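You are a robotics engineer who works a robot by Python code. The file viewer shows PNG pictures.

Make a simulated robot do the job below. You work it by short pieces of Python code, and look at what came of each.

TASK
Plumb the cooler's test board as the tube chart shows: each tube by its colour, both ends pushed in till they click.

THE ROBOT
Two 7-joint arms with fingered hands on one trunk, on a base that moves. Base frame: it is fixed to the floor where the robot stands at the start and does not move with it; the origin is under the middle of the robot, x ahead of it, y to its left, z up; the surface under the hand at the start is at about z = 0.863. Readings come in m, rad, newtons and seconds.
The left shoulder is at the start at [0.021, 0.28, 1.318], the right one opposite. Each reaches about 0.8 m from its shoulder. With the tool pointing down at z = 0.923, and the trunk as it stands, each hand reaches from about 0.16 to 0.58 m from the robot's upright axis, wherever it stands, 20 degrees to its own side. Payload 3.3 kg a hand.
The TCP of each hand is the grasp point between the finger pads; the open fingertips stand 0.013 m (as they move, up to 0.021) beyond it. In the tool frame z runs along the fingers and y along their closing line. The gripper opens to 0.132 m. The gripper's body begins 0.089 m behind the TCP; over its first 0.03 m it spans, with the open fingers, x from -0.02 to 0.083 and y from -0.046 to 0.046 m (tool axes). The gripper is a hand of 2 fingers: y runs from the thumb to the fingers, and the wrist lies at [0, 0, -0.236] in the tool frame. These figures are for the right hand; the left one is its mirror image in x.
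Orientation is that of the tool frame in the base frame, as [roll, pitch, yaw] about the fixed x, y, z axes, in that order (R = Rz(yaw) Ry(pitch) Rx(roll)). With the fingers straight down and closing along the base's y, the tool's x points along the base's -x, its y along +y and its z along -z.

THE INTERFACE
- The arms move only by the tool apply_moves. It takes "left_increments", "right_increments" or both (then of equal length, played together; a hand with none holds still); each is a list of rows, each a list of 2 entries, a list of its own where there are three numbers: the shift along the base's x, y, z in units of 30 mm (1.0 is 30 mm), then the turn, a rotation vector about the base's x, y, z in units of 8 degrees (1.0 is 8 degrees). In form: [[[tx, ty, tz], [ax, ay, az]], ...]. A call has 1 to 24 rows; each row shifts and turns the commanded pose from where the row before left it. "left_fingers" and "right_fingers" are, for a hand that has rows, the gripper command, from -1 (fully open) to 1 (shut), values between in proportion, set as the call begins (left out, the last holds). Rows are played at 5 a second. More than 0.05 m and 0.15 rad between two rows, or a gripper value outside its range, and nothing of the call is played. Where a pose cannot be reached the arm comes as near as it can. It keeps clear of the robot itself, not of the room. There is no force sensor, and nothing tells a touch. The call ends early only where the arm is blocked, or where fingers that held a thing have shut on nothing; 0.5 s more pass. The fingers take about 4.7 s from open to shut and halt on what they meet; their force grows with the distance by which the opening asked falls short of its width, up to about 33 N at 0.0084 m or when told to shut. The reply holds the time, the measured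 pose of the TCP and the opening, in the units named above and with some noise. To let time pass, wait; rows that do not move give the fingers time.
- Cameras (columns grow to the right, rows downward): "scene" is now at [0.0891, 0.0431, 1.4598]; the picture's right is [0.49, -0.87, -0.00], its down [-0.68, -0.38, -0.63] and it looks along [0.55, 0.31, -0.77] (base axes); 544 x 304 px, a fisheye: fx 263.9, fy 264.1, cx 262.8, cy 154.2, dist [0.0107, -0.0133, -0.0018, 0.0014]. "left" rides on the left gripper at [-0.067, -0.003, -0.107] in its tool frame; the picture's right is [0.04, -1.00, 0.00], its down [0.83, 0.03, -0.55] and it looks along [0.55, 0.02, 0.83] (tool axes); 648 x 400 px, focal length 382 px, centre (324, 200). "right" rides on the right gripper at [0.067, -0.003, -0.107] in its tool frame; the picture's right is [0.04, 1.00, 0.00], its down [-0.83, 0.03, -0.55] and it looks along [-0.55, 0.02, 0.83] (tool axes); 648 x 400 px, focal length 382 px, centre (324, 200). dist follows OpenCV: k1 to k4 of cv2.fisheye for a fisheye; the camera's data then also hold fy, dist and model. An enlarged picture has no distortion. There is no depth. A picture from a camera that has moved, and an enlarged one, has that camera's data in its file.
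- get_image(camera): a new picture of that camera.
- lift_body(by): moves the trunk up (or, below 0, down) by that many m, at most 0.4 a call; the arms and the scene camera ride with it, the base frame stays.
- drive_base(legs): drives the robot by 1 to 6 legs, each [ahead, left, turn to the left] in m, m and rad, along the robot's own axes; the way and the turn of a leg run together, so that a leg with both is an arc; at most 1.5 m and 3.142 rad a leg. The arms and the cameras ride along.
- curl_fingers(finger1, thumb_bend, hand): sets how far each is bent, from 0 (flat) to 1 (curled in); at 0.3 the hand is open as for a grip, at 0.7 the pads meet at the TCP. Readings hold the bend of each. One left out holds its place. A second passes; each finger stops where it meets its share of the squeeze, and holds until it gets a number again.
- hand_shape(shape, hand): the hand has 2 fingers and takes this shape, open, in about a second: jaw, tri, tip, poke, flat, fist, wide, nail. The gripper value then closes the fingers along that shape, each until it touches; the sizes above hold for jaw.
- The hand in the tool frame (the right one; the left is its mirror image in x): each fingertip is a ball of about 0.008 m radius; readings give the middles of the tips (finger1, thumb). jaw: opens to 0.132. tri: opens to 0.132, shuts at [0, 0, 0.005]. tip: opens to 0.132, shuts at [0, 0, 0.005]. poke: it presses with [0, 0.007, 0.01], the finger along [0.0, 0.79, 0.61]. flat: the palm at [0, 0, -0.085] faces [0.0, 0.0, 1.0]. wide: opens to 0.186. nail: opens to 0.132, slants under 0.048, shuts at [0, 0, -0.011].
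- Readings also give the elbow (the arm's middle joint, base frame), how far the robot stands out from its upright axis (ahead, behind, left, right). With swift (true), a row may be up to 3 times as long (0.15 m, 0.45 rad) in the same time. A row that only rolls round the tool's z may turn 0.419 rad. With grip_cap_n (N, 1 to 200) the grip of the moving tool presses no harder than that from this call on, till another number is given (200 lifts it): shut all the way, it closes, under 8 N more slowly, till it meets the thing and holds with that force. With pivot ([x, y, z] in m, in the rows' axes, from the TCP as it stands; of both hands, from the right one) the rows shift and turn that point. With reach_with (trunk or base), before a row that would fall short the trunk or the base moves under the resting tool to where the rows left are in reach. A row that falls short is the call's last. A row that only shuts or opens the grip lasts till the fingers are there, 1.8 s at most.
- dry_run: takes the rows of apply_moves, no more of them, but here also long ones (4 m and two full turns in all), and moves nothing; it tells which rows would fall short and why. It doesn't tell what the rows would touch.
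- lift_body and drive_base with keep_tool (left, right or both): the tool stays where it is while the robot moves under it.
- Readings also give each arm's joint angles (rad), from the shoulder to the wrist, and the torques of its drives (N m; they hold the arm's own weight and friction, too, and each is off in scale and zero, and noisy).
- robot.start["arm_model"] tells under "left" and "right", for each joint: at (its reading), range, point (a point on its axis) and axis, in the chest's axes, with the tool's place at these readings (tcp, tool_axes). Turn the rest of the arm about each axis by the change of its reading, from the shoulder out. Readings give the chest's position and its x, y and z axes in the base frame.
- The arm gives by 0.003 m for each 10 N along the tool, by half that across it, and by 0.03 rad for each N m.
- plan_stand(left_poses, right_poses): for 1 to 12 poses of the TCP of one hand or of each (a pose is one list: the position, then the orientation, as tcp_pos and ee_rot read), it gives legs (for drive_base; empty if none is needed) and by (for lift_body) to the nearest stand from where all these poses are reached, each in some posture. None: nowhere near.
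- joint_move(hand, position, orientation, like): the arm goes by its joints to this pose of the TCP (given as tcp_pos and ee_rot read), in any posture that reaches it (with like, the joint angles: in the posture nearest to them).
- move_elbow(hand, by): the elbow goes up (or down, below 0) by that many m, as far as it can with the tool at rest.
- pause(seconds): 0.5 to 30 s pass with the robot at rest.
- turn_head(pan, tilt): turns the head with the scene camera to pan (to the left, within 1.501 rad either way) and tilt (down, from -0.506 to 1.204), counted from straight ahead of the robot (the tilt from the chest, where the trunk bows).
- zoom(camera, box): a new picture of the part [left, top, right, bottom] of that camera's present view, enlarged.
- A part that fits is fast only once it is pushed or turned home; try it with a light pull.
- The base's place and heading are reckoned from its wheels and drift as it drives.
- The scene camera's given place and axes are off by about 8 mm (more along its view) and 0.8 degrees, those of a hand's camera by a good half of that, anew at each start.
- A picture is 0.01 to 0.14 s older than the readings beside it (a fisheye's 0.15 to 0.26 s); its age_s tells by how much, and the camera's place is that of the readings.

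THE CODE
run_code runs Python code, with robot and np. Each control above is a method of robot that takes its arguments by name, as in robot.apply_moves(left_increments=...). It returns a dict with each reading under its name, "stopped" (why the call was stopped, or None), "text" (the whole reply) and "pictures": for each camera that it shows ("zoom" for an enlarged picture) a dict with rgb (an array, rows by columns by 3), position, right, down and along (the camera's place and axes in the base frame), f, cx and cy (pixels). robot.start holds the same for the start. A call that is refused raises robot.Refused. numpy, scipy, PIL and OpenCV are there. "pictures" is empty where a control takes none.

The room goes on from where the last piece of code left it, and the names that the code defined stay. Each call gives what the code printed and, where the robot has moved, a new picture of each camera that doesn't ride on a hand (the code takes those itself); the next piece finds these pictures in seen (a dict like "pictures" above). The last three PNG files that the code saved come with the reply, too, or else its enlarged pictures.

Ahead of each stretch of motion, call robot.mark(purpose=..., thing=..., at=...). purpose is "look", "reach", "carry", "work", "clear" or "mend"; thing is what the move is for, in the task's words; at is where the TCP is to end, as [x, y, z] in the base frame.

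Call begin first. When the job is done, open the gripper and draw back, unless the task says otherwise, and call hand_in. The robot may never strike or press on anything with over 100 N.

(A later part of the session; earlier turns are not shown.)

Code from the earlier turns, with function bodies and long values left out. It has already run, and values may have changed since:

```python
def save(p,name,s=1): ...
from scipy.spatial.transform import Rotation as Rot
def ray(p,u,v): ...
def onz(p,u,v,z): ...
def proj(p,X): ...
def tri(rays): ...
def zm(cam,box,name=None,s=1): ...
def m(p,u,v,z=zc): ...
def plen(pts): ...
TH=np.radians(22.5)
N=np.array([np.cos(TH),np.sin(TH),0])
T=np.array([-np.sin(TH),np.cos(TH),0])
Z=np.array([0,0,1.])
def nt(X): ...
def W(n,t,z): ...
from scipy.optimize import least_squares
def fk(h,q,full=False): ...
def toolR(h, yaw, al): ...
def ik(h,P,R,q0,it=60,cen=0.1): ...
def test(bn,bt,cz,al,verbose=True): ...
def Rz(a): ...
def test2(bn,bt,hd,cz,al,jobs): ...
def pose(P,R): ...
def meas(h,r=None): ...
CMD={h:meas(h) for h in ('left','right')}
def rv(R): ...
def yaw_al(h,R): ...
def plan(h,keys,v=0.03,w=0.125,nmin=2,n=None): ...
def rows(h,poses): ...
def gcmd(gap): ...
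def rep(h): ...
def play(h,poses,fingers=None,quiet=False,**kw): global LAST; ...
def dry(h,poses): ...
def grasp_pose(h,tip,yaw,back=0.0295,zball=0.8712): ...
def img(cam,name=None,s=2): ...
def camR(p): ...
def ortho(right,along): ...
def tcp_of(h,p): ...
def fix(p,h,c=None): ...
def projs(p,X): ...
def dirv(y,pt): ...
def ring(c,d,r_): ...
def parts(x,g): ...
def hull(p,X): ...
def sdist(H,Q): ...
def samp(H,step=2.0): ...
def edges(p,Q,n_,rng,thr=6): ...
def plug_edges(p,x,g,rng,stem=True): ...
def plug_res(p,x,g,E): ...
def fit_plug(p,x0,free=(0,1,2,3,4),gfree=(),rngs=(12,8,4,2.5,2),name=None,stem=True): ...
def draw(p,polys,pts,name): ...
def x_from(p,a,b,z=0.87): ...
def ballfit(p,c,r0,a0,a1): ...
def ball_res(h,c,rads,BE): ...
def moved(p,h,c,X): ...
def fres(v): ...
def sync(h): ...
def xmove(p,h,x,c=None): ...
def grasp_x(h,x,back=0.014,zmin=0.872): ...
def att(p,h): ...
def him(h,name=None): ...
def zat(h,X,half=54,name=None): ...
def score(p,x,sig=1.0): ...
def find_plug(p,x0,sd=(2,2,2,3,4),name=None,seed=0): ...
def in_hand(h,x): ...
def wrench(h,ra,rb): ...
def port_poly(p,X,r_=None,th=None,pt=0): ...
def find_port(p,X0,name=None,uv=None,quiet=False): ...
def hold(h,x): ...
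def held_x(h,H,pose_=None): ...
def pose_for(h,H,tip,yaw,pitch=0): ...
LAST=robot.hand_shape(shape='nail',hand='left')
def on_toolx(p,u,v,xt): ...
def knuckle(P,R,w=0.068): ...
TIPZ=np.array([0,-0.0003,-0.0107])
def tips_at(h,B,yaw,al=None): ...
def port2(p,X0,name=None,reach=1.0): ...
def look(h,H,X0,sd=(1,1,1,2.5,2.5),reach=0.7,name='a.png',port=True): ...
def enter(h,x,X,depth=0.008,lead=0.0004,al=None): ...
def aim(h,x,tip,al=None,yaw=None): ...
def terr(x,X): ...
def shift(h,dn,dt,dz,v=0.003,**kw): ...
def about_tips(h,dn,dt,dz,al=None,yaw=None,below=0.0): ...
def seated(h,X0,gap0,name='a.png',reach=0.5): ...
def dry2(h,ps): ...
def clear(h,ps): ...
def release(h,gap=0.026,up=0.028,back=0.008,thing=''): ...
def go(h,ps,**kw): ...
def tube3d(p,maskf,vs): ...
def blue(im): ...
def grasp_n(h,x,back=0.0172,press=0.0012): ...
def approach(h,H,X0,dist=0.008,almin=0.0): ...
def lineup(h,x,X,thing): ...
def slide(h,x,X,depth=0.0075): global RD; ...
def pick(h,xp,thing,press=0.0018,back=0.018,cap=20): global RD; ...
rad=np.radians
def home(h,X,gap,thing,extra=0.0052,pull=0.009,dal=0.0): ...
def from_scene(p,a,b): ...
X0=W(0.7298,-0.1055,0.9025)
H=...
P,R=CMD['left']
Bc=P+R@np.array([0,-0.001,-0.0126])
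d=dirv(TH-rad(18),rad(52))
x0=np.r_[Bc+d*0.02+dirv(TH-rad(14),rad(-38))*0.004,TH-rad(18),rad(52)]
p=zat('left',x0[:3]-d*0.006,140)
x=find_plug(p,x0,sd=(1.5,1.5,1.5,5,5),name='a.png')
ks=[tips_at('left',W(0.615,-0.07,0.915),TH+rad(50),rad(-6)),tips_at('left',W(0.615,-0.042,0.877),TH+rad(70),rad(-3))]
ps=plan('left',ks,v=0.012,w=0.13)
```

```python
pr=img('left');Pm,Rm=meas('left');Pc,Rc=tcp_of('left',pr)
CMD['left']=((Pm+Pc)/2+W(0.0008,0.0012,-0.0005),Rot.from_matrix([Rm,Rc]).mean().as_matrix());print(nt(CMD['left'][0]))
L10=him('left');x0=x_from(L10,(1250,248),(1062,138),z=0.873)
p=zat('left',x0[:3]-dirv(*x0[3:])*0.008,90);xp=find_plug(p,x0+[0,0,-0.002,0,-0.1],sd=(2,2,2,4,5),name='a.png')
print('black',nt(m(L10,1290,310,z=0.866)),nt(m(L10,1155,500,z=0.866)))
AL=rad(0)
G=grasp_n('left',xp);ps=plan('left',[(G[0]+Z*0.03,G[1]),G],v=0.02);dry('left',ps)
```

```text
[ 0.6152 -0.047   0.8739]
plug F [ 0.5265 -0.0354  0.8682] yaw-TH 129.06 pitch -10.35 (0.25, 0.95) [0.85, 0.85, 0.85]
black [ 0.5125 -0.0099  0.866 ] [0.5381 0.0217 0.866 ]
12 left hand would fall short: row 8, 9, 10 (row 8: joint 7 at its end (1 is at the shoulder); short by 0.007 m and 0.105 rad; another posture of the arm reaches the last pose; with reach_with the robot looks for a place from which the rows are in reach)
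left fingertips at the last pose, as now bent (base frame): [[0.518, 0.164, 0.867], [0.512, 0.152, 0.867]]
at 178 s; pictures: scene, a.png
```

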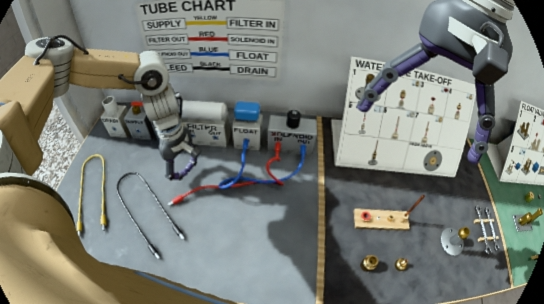

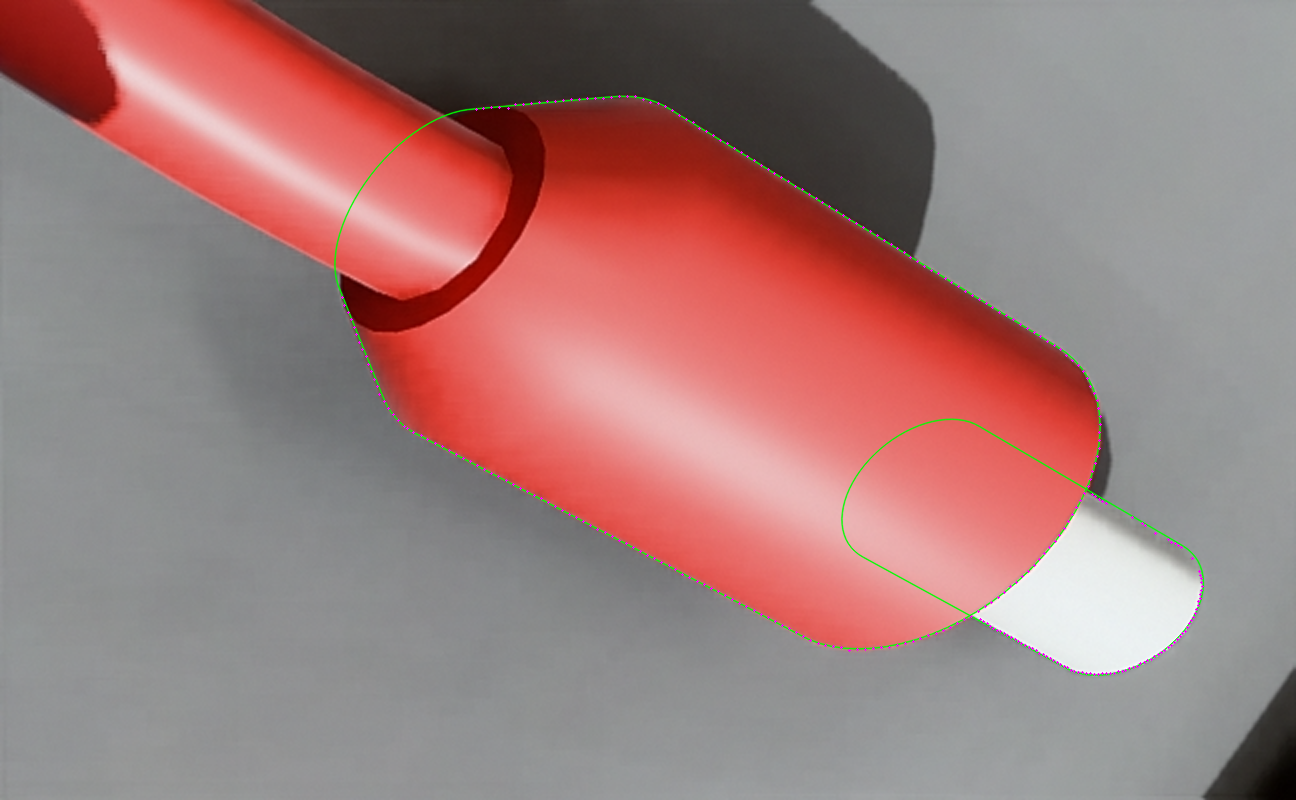

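```python
C=np.array(LAST['chest axes']).T;cp_=np.array(LAST['chest position'])
Bg=xp[:3]-dirv(*xp[3:])*0.018
q=np.array(LAST['left_joint angles'])
for al in (0,):
  P,R=tips_at('left',Bg,xp[3],rad(al));Pl=C.T@(P-cp_);Rl=C.T@R
  qq=q.copy();qq[6]=3.1
  for j3 in (-2.2,-2.0,-1.8,-1.6,-1.4,-1.2,-1.0):
    def f_(v):
        p_,r_=fk('left',np.r_[v[:2],j3,v[2:]]);return np.r_[p_-Pl,0.3*rv(r_@Rl.T)]
    s=least_squares(f_,np.delete(qq,2));qq=np.r_[s.x[:2],j3,s.x[2:]];print(al,qq.round(2),round(s.cost,6),(C@fk('left',qq,True)[2][3]+cp_).round(3))
for yw_ in (112,117,122):
    dry('left',plan('left',[tips_at('left',Bg+Z*0.03,TH+rad(yw_),0.),tips_at('left',Bg,TH+rad(yw_),0.)],v=0.02))
```

```text
0 [ 1.49  1.05 -2.2   1.97 -0.92 -0.3   3.48] 0.0 [0.431 0.297 1.288]
0 [ 1.35  1.09 -2.    1.96 -1.02 -0.32  3.45] 0.0 [0.42  0.302 1.272]
0 [ 1.21  1.11 -1.8   1.95 -1.1  -0.35  3.42] 0.0 [0.41  0.305 1.258]
0 [ 1.07  1.12 -1.6   1.94 -1.18 -0.38  3.4 ] 0.0 [0.401 0.306 1.243]
0 [ 0.92  1.12 -1.4   1.93 -1.26 -0.4   3.38] 0.0 [0.392 0.306 1.229]
0 [ 0.78  1.1  -1.2   1.92 -1.34 -0.44  3.35] 0.0 [0.384 0.304 1.214]
0 [ 0.64  1.07 -1.    1.91 -1.43 -0.47  3.33] 0.0 [0.376 0.3   1.198]
10 left hand would fall short: row 7, 8 (row 7: joint 7 at its end (1 is at the shoulder); short by 0.004 m and 0.052 rad; another posture of the arm reaches the last pose; with reach_with the robot looks for a place from which the rows are in reach)
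left fingertips at the last pose, as now bent (base frame): [[0.52, 0.162, 0.872], [0.511, 0.153, 0.872]]
11 left hand would fall short: row 8, 9 (row 8: joint 7 at its end (1 is at the shoulder); short by 0.009 m and 0.105 rad; another posture of the arm reaches the last pose; with reach_with the robot looks for a place from which the rows are in reach)
left fingertips at the last pose, as now bent (base frame): [[0.52, 0.162, 0.872], [0.511, 0.153, 0.872]]
11 left hand would fall short: row 7, 8, 9 (row 7: joint 7 at its end (1 is at the shoulder); short by 0.004 m and 0.052 rad; another posture of the arm reaches the last pose; with reach_with the robot looks for a place from which the rows are in reach)
left fingertips at the last pose, as now bent (base frame): [[0.519, 0.163, 0.872], [0.512, 0.152, 0.872]]
at 178 s; pictures: scene
```

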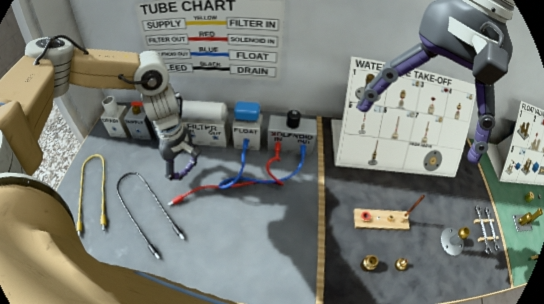

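```python
AL=rad(0)
Bs=Bg+N*0.003;Bs[2]=0.8722
P,R=CMD['left']
ks=[tips_at('left',W(0.575,-0.048,0.905),TH+rad(88)),tips_at('left',Bs+Z*0.028,TH+rad(98))]
ps=plan('left',ks,v=0.016,w=0.1);dry('left',ps)
robot.mark(purpose='mend',thing='red tube, second end',at=W(0.58,-0.035,0.861).tolist())
go('left',ps,fingers=gcmd(0.032))
p=zat('left',xp[:3]-dirv(*xp[3:])*0.008,110);xp=find_plug(p,xp,sd=(2,2,1.5,1.5,1.5),name='a.png');in_hand('left',xp)
him('left','b.png');
```

```text
8 every row is in reach
left fingertips at the last pose, as now bent (base frame): [[0.524, 0.162, 0.9], [0.512, 0.156, 0.9]]
left t 179.7 ntz [ 0.5401 -0.0507  0.8887] err mm [-0.8 -1.7 -0.8] rot err deg [-0.04 -0.1  -0.06] gap 0.0323 stopped None
  q [1.367, 1.131, -1.874, 2.051, -1.162, -0.307, 2.974] tau [8.03, 1.76, 4.41, 1.75, 0.13, 0.09, 0.03]
plug F [ 0.5246 -0.0354  0.8694] yaw-TH 128.6 pitch -10.44 (0.24, 0.97) [0.82, 0.82, 0.82]
tips: behind face 25.7, left -3.2, above axis 27.1 mm; yaw diff 30.6
at 180 s; pictures: scene, a.png, b.png
```

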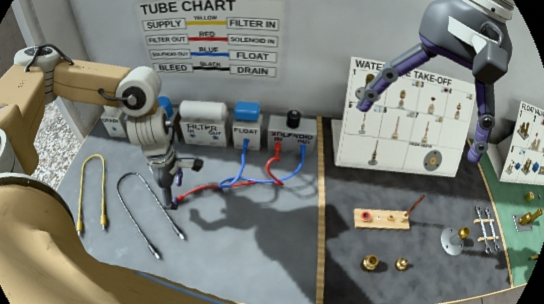

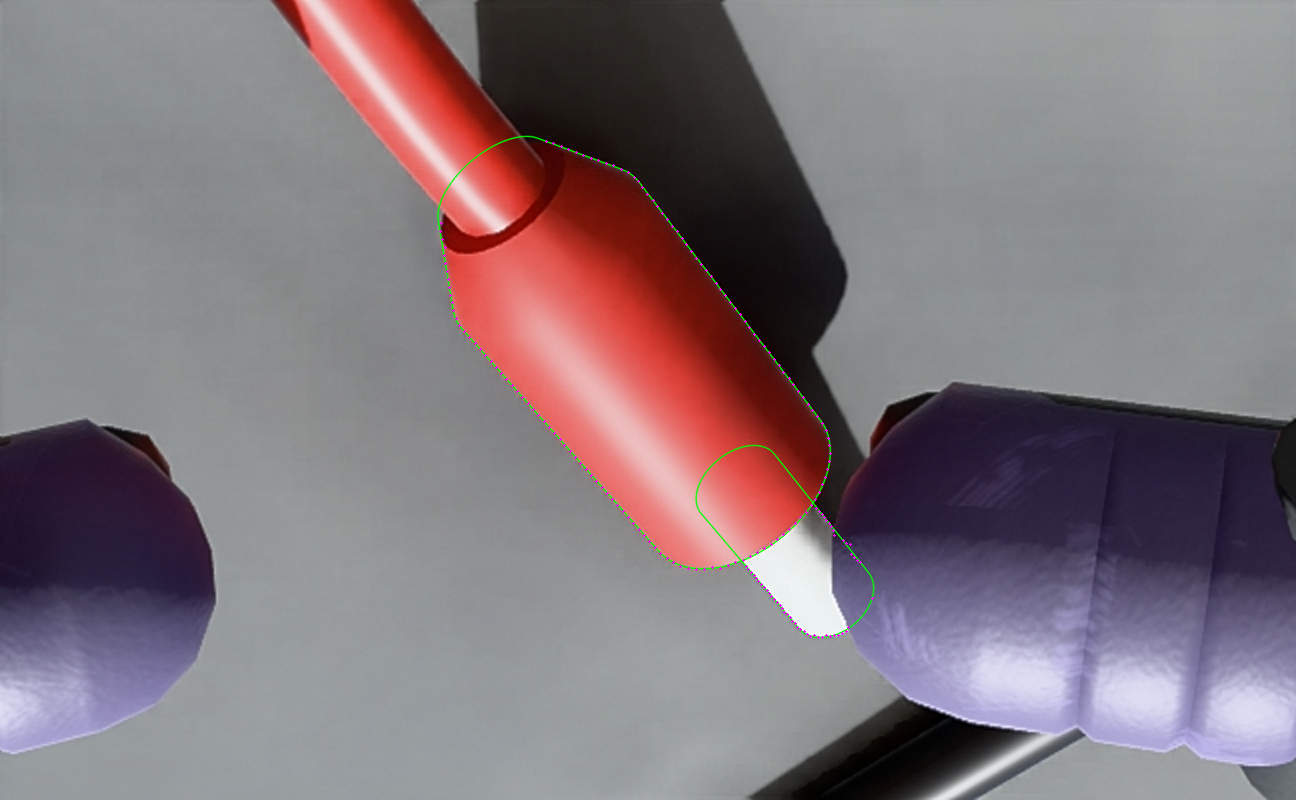

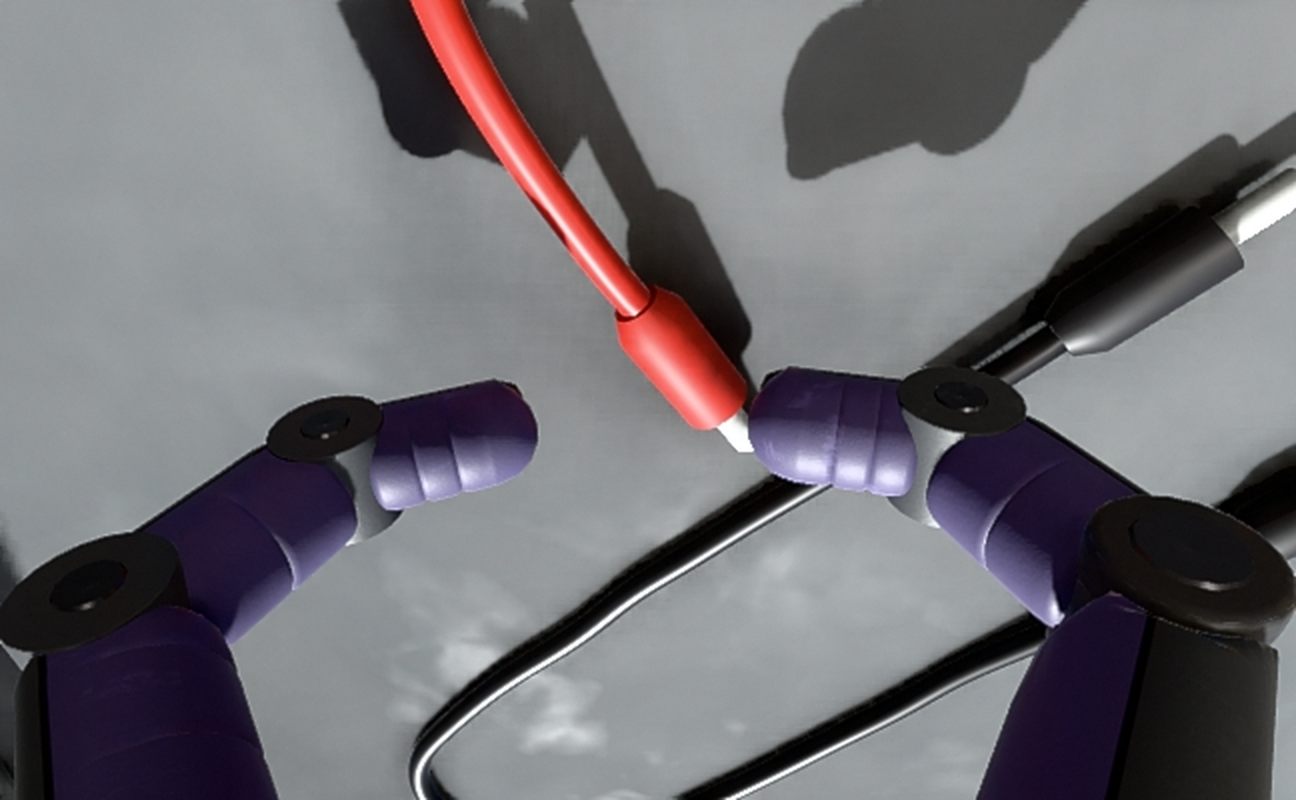

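```python
yw=TH+rad(97)
ks=[tips_at('left',W(0.5405,-0.0485,0.878),yw),tips_at('left',W(0.546,-0.047,0.8735),yw),tips_at('left',W(0.57,-0.040,0.8735),yw),tips_at('left',W(0.590,-0.038,0.8735),yw)]
go('left',plan('left',ks,v=0.011))
L11=him('left','b.png');SZ=zm('scene',[150,120,300,240],'c.png',2)
```

```text
left t 181.7 ntz [ 0.5894 -0.0393  0.8621] err mm [-0.9 -1.3 -0.7] rot err deg [-0.01  0.09  0.08] gap 0.0321 stopped None
  q [1.344, 1.072, -1.902, 1.765, -1.058, -0.208, 2.747] tau [9.81, 1.46, 4.98, 1.32, 0.11, 0.07, -0.01]
at 182 s; pictures: scene, b.png, c.png
```

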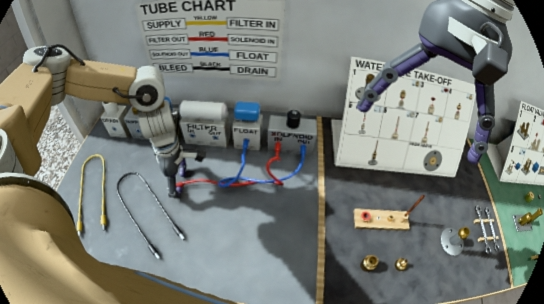

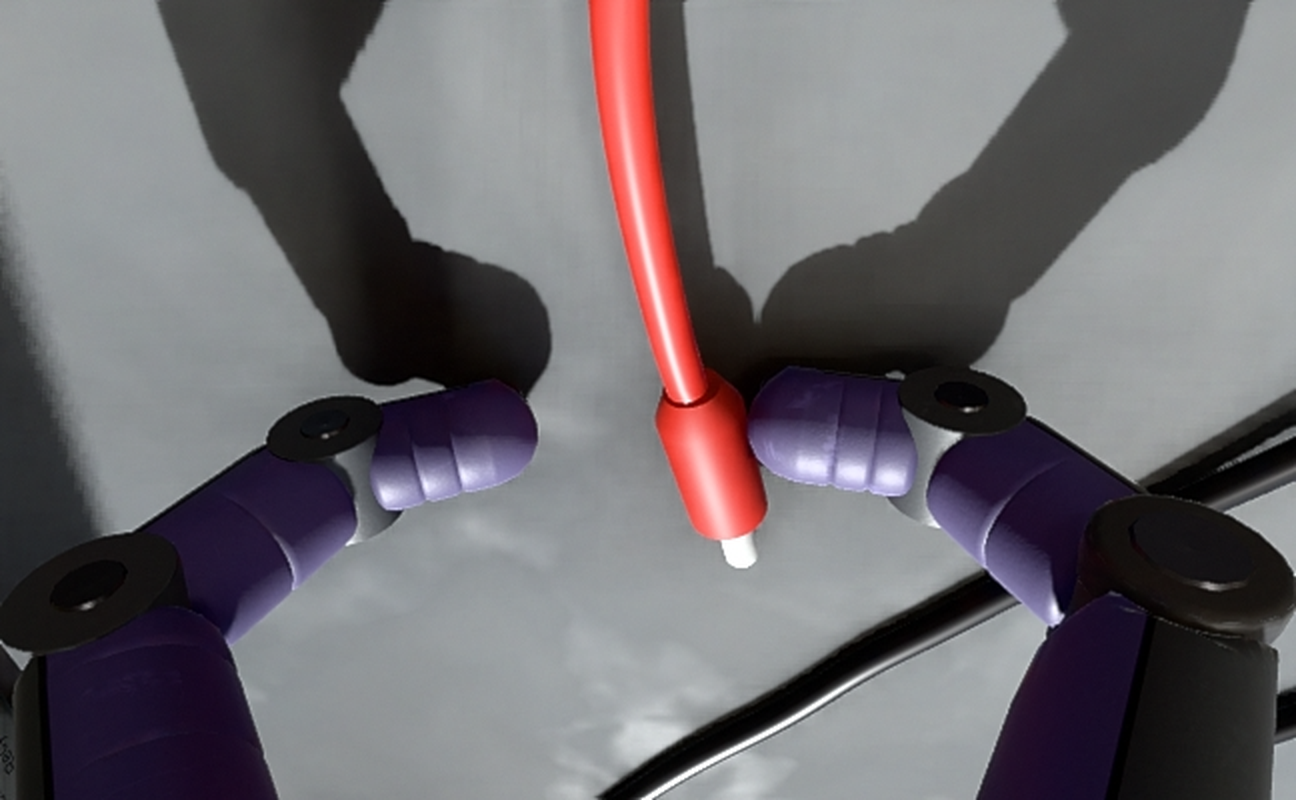

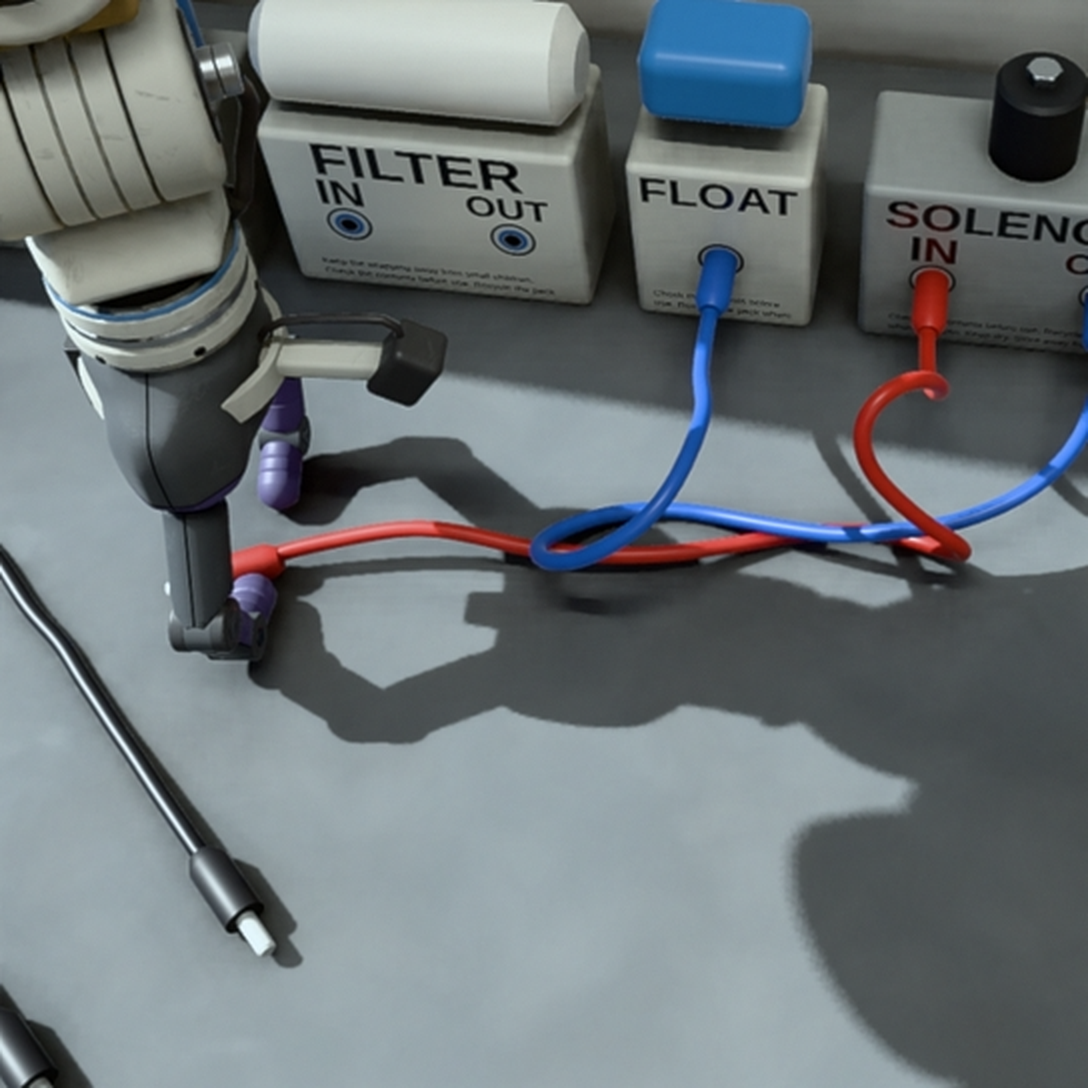

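```python
x0=x_from(L11,(741,556),(685,390),z=0.871);x0[4]=-0.15
p=zat('left',x0[:3]-dirv(*x0[3:])*0.008,110);xp=find_plug(p,x0,sd=(2,2,2,4,4),name='a.png');in_hand('left',xp);print(LAST['left_fingertips'])
```

```text
plug F [ 0.5729 -0.0188  0.8682] yaw-TH 109.6 pitch -9.05 (0.25, 0.95) [0.84, 0.84, 0.84]
tips: behind face 24.4, left -8.8, above axis 2.0 mm; yaw diff 12.6
[[-0.0006, 0.0235, -0.0117], [0.0003, -0.0258, -0.0108]]
at 182 s; pictures: a.png
```

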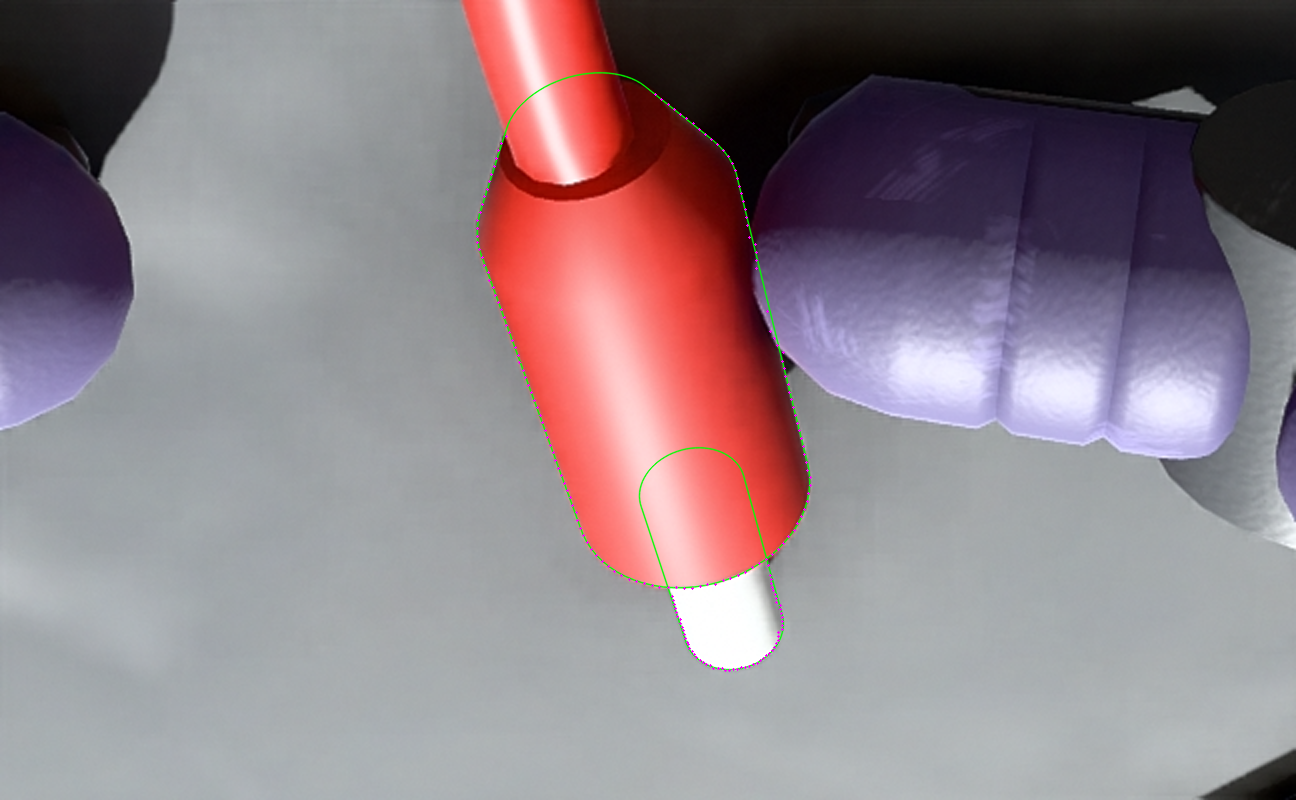

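```python
P,R=CMD['left'];th_=np.array(LAST['left_fingertips'][1]);R2=toolR('left',TH+rad(104.5),0.)
k=(P+R@th_-R2@th_+dirv(xp[3],0)*0.0012-Z*0.0036,R2)
robot.mark(purpose='reach',thing='red tube, second end',at=k[0].tolist())
play('left',plan('left',[k],v=0.003,w=0.06))
p=zat('left',xp[:3]-dirv(*xp[3:])*0.008,110);x=find_plug(p,xp,sd=(1,1,1,1,1));in_hand('left',x)
bk=(x[:3]-(k[0]+k[1]@TIPZ))@dirv(x[3],0)
if 0.014<bk<0.021:
    play('left',[k]*4,fingers=1,grip_cap_n=20)
    x0=x.copy();x0[:3]+=N*0.0105+T*0.002;x0[3]-=0.07
    x,_=look('left',hold('left',x0),x[:3],port=False,sd=(1.5,1.5,1,2.5,2.5));H=hold('left',x)
    ks=[(k[0]+Z*0.014,Rz(-0.08)@k[1]),tips_at('left',W(0.65,-0.092,0.902),TH+rad(25),rad(7)),approach('left',H,X0,almin=rad(5))]
    ps=plan('left',ks,v=0.018,w=0.13);print(len(ps),clear('left',ps));dry2('left',ps)
```

```text
left t 183.0 ntz [ 0.5882 -0.0356  0.8593] err mm [-1.1 -2.1  0.1] rot err deg [ 0.09 -0.13  0.08] gap 0.0324 stopped None
  q [1.319, 1.08, -1.885, 1.761, -1.054, -0.22, 2.862] tau [9.31, 1.96, 4.82, 0.81, 0.27, 0.16, 0.0]
plug F [ 0.573  -0.0184  0.8685] yaw-TH 109.21 pitch -9.05 (0.25, 0.99) [0.9, 0.9, 0.9]
tips: behind face 19.8, left -9.2, above axis -1.2 mm; yaw diff 4.7
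left t 185.1 ntz [ 0.5881 -0.0354  0.8588] err mm [-1.2 -1.9 -0.4] rot err deg [ 0.09 -0.13  0.08] gap 0.0086 stopped None
  q [1.318, 1.082, -1.887, 1.763, -1.052, -0.222, 2.862] tau [9.58, 1.93, 4.83, 1.21, -0.07, 0.07, 0.04]
raw off [-1.2 -0.1  0.2] [ 0.05 -0.    0.04] [[-0.0001, 0.0101, -0.012], [-0.0001, -0.0137, -0.0127]]
plug F [ 0.582  -0.0162  0.8705] yaw 105.17 pitch -8.47 (0.32, 0.89) 0.75
tips: behind face 18.6, left -0.7, above axis -1.7 mm; yaw diff 0.7
tip - port mm [ 5.11 16.47 -0.25]
16 [76 76 75 70 66 62 58 55 52 50 48 47 44 40 35 32]
16 every row is in reach
left fingertips at the last pose, as now bent (base frame): [[0.681, 0.152, 0.901], [0.672, 0.174, 0.902]]
at 185 s; pictures: scene, a.png
```

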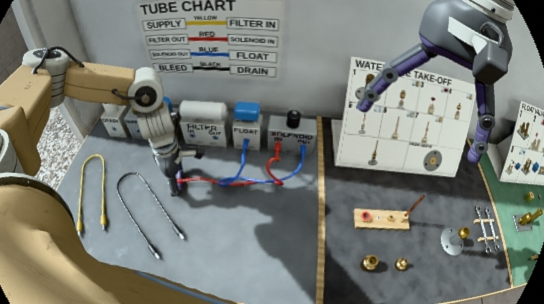

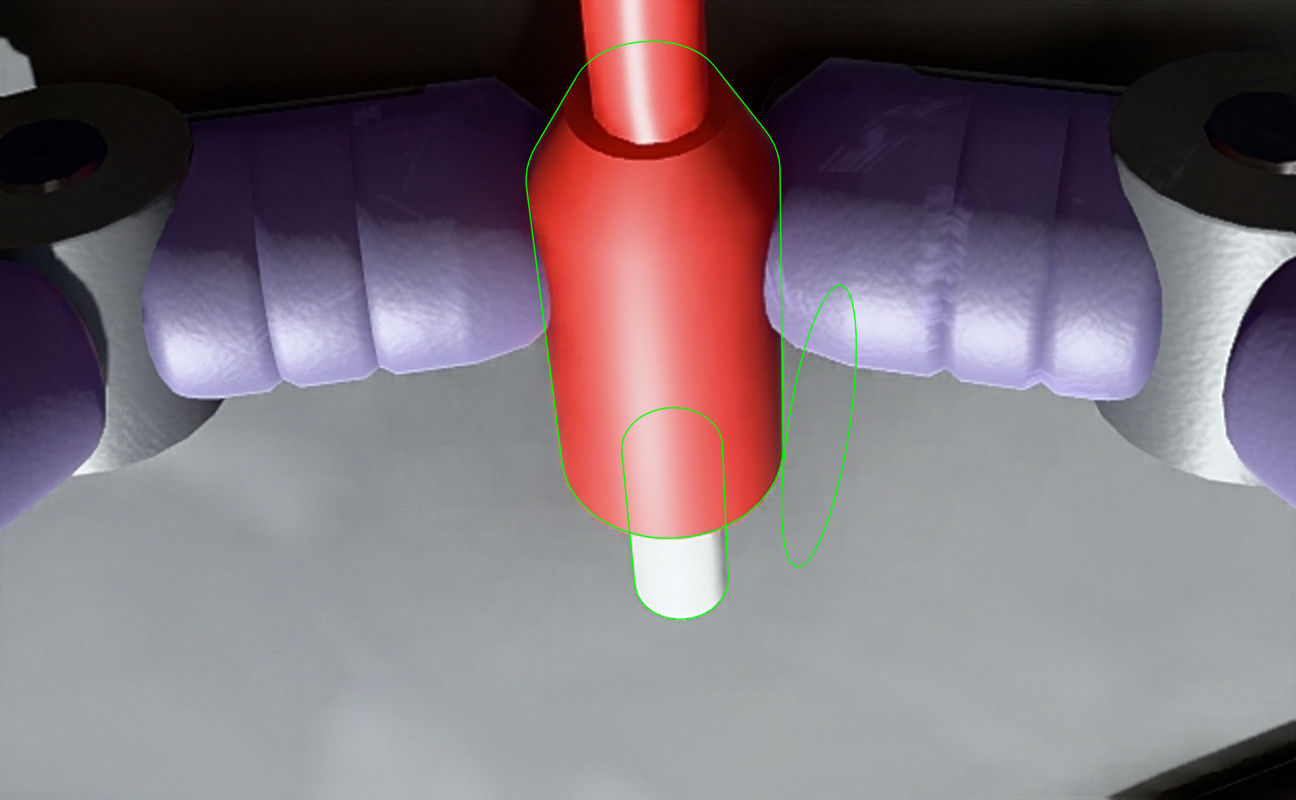

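```python
robot.mark(purpose='carry',thing='red tube end to FILTER OUT',at=ps[-1][0].tolist())
go('left',ps)
def dock(h,H,X0,thing):
    if LAST['stopped']:return None,None
    x,X=look(h,H,X0)
    if OK and abs(x[4])<0.2:
        x,X,ok=lineup(h,x,X,thing)
        if ok:x,X=slide(h,x,X)
    return x,X
x,X=dock('left',H,X0,'push red tube end into FILTER OUT')
```

```text
left t 188.8 ntz [ 0.6897 -0.1118  0.8878] err mm [-0.4 -3.7 -0.8] rot err deg [ 0.09 -0.12  0.1 ] gap 0.0086 stopped None
  q [1.539, 0.773, -2.079, 1.501, -0.974, -0.131, 1.122] tau [12.89, 0.58, 5.28, 0.14, 0.07, 0.09, -0.03]
raw off [-1.8 -0.9  0.3] [ 0.2  -0.07  0.01] [[-0.0001, 0.0101, -0.012], [-0.0001, -0.0137, -0.0127]]
plug F [ 0.7069 -0.1053  0.9025] yaw 1.18 pitch 0.34 (0.25, 0.9) 0.77
tips: behind face 18.7, left -0.7, above axis -1.6 mm; yaw diff 1.5
port [ 0.7294 -0.1028  0.9021] n 62 res 0.2 dist 0.1481
tip - port mm [-7.57 -2.15  0.5 ]
left t 191.6 ntz [ 0.695  -0.1072  0.8901] err mm [-0.1 -1.7  1.8] rot err deg [ 0.03 -0.23 -0.11] gap 0.0086 stopped None
  q [1.543, 0.777, -2.08, 1.471, -0.969, -0.105, 1.077] tau [13.08, 0.28, 5.08, 0.09, 0.07, -0.01, 0.01]
raw off [-0.8  0.4  1.9] [ 0.1  -0.15 -0.17] [[-0.0001, 0.0101, -0.012], [-0.0001, -0.0137, -0.0127]]
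plug F [ 0.712  -0.1027  0.9021] yaw 1.02 pitch 0.33 (0.28, 0.9) 0.77
tips: behind face 18.8, left -0.6, above axis -1.5 mm; yaw diff 2.3
port [ 0.7292 -0.1033  0.9006] n 56 res 0.24 dist 0.1443
tip - port mm [-2.19  0.87  1.57]
left t 194.1 ntz [ 0.6934 -0.1074  0.8872] err mm [-1.7 -1.   0.5] rot err deg [ 0.03 -0.23 -0.11] gap 0.0085 stopped None
  q [1.538, 0.771, -2.08, 1.466, -0.963, -0.105, 1.075] tau [12.6, -0.35, 5.02, -0.34, 0.12, 0.0, -0.03]
raw off [-1.3 -0.   0.8] [ 0.05 -0.18 -0.18] [[-0.0001, 0.0101, -0.012], [-0.0001, -0.0137, -0.0127]]
plug F [ 0.7119 -0.1036  0.9006] yaw 0.93 pitch -0.04 (0.26, 0.9) 0.78
tips: behind face 18.7, left -0.6, above axis -1.6 mm; yaw diff 2.2
port [ 0.7292 -0.1036  0.9011] n 60 res 0.26 dist 0.1431
tip - port mm [-2.26  0.22 -0.54]
left t 197.4 ntz [ 0.703  -0.1088  0.8881] err mm [-1.8 -2.2  0.8] rot err deg [-0.03  0.11 -0.  ] gap 0.0085 stopped None
  q [1.534, 0.752, -2.079, 1.407, -0.963, -0.072, 1.049] tau [13.83, -0.5, 5.7, -1.22, 0.59, -0.44, -0.02]
force [-2.4  0.4 -0.6]
port [ 0.7301 -0.1034  0.901 ] n 51 res 0.24 dist 0.1363
GAP mm 8.3
tips: behind face 18.8, left -1.2, above axis -1.3 mm; yaw diff 1.5
at 197 s; pictures: scene, a.png, b.png, c.png
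```

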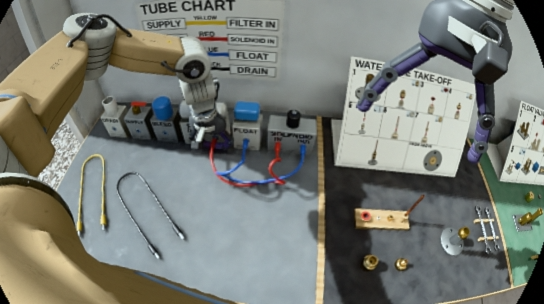

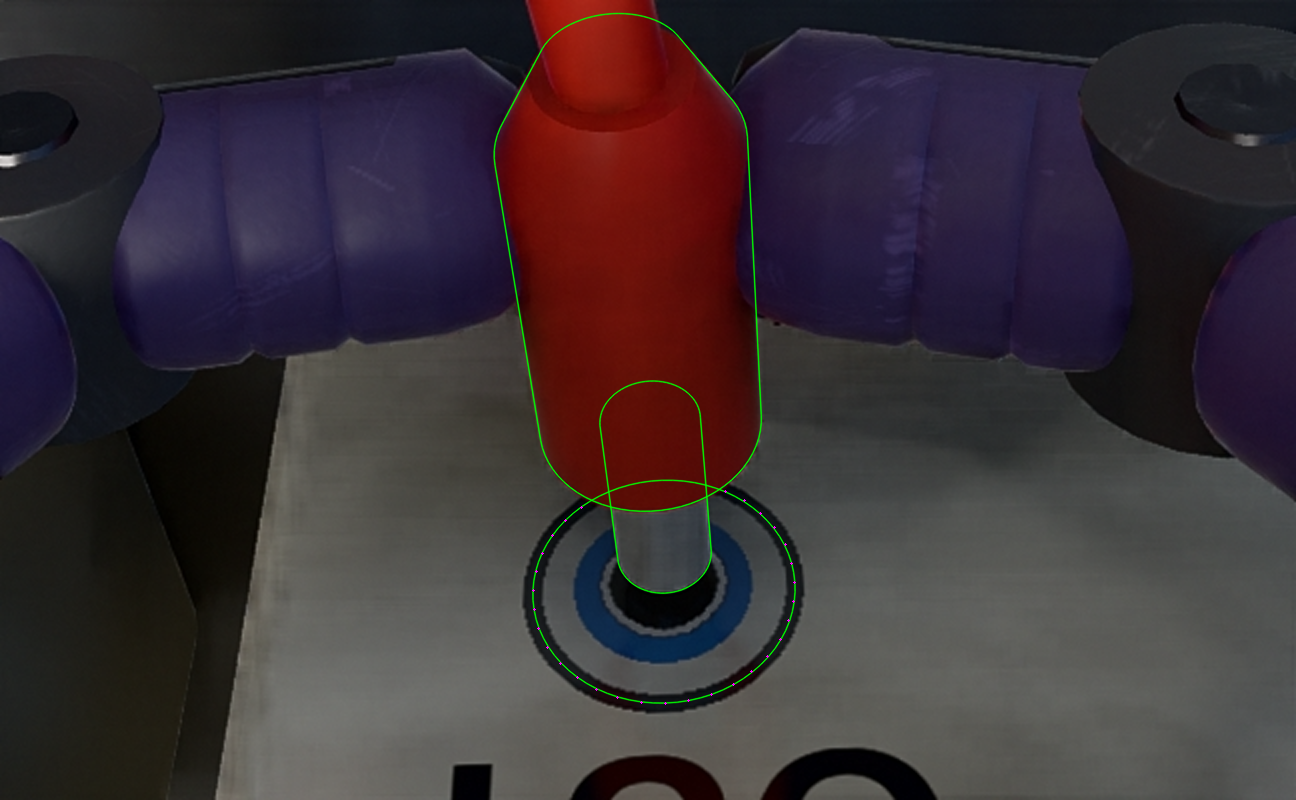

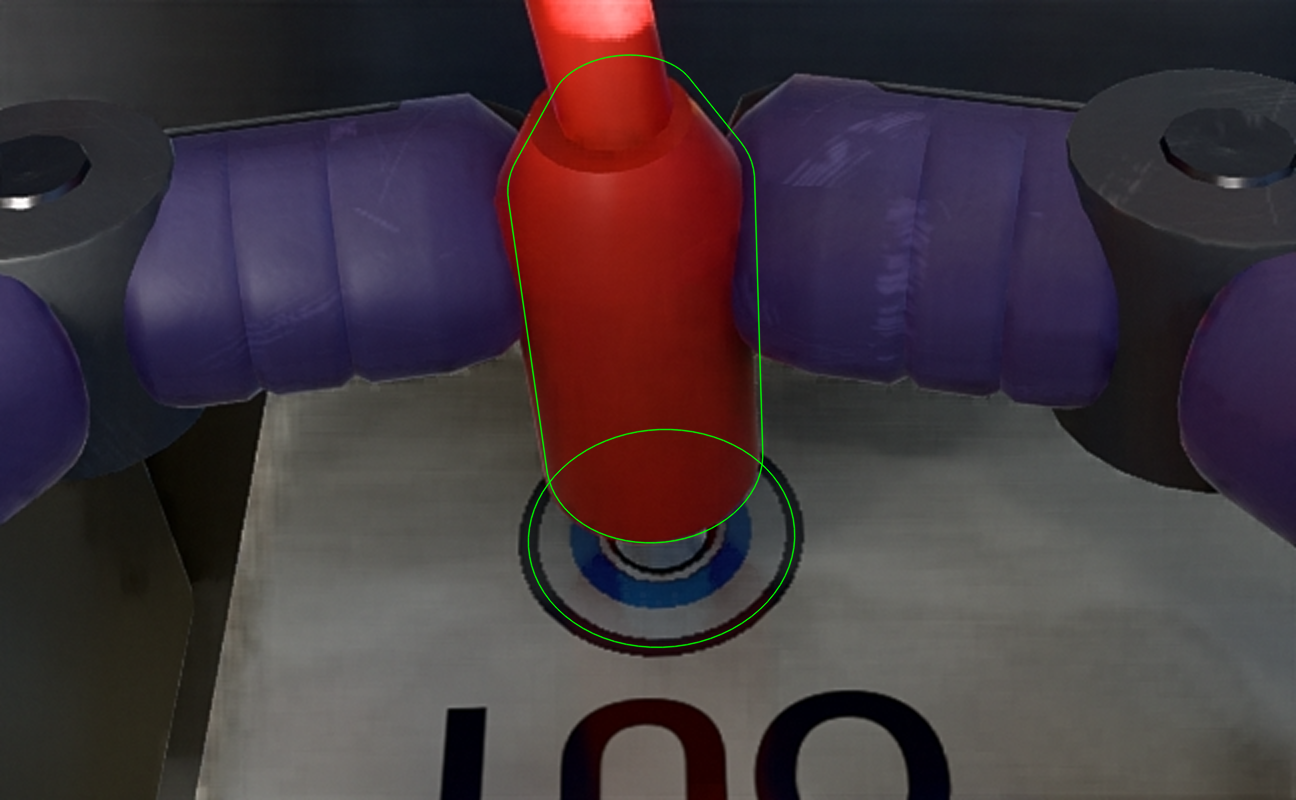

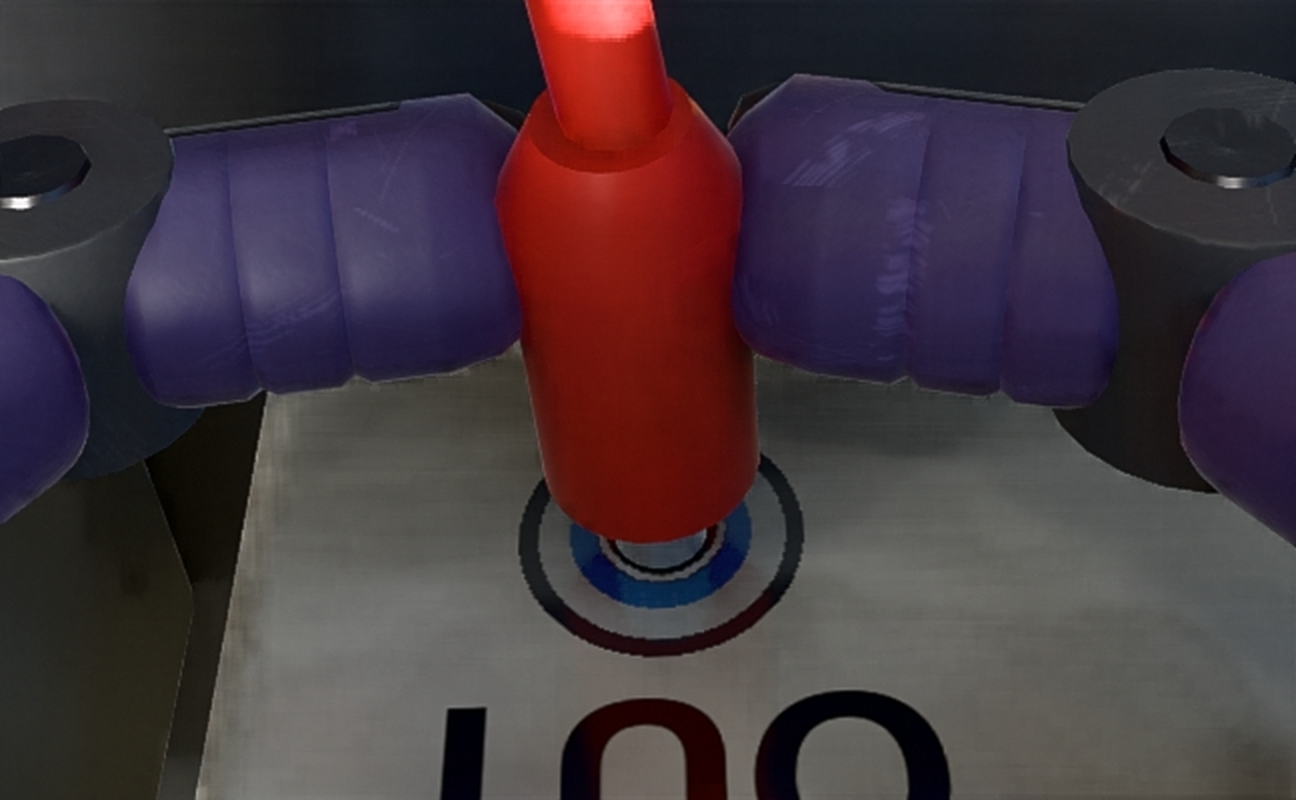

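```python
x,X=home('left',X,GAP,'red tube end in FILTER OUT',dal=2)
SY=zm('scene',[60,110,320,270],'b.png',2)
```

```text
left t 199.1 ntz [ 0.7128 -0.107   0.8878] err mm [-5.9 -0.4  0.5] rot err deg [-0.08  0.28 -0.13] gap 0.0076 stopped None
  q [1.524, 0.747, -2.077, 1.379, -0.939, -0.087, 1.028] tau [17.32, 0.87, 7.04, -4.12, 2.2, -2.52, -0.06]
PUSH force [-13.    0.5   1. ] [[-0.0001, 0.0101, -0.012], [-0.0004, -0.0132, -0.0133]]
port [ 0.7344 -0.1039  0.902 ] n 50 res 0.24 dist 0.1289
GAP mm 0.2
tips: behind face 18.0, left -1.0, above axis -2.1 mm; yaw diff 1.5
left t 200.0 ntz [ 0.712  -0.1083  0.8887] err mm [ 2.3 -1.7  1.4] rot err deg [-0.31  0.06 -0.06] gap 0.0075 stopped None
  q [1.529, 0.763, -2.072, 1.415, -0.942, -0.11, 1.044] tau [12.2, 0.33, 4.94, 0.36, 0.05, 0.17, 0.01]
PULL force [0.9 0.1 0. ]
port [ 0.7264 -0.1041  0.9013] n 48 res 0.25 dist 0.1301
GAP mm 0.1
tips: behind face 19.1, left -0.8, above axis -1.4 mm; yaw diff 1.5
at 200 s; pictures: scene, a.png, c.png, b.png
```

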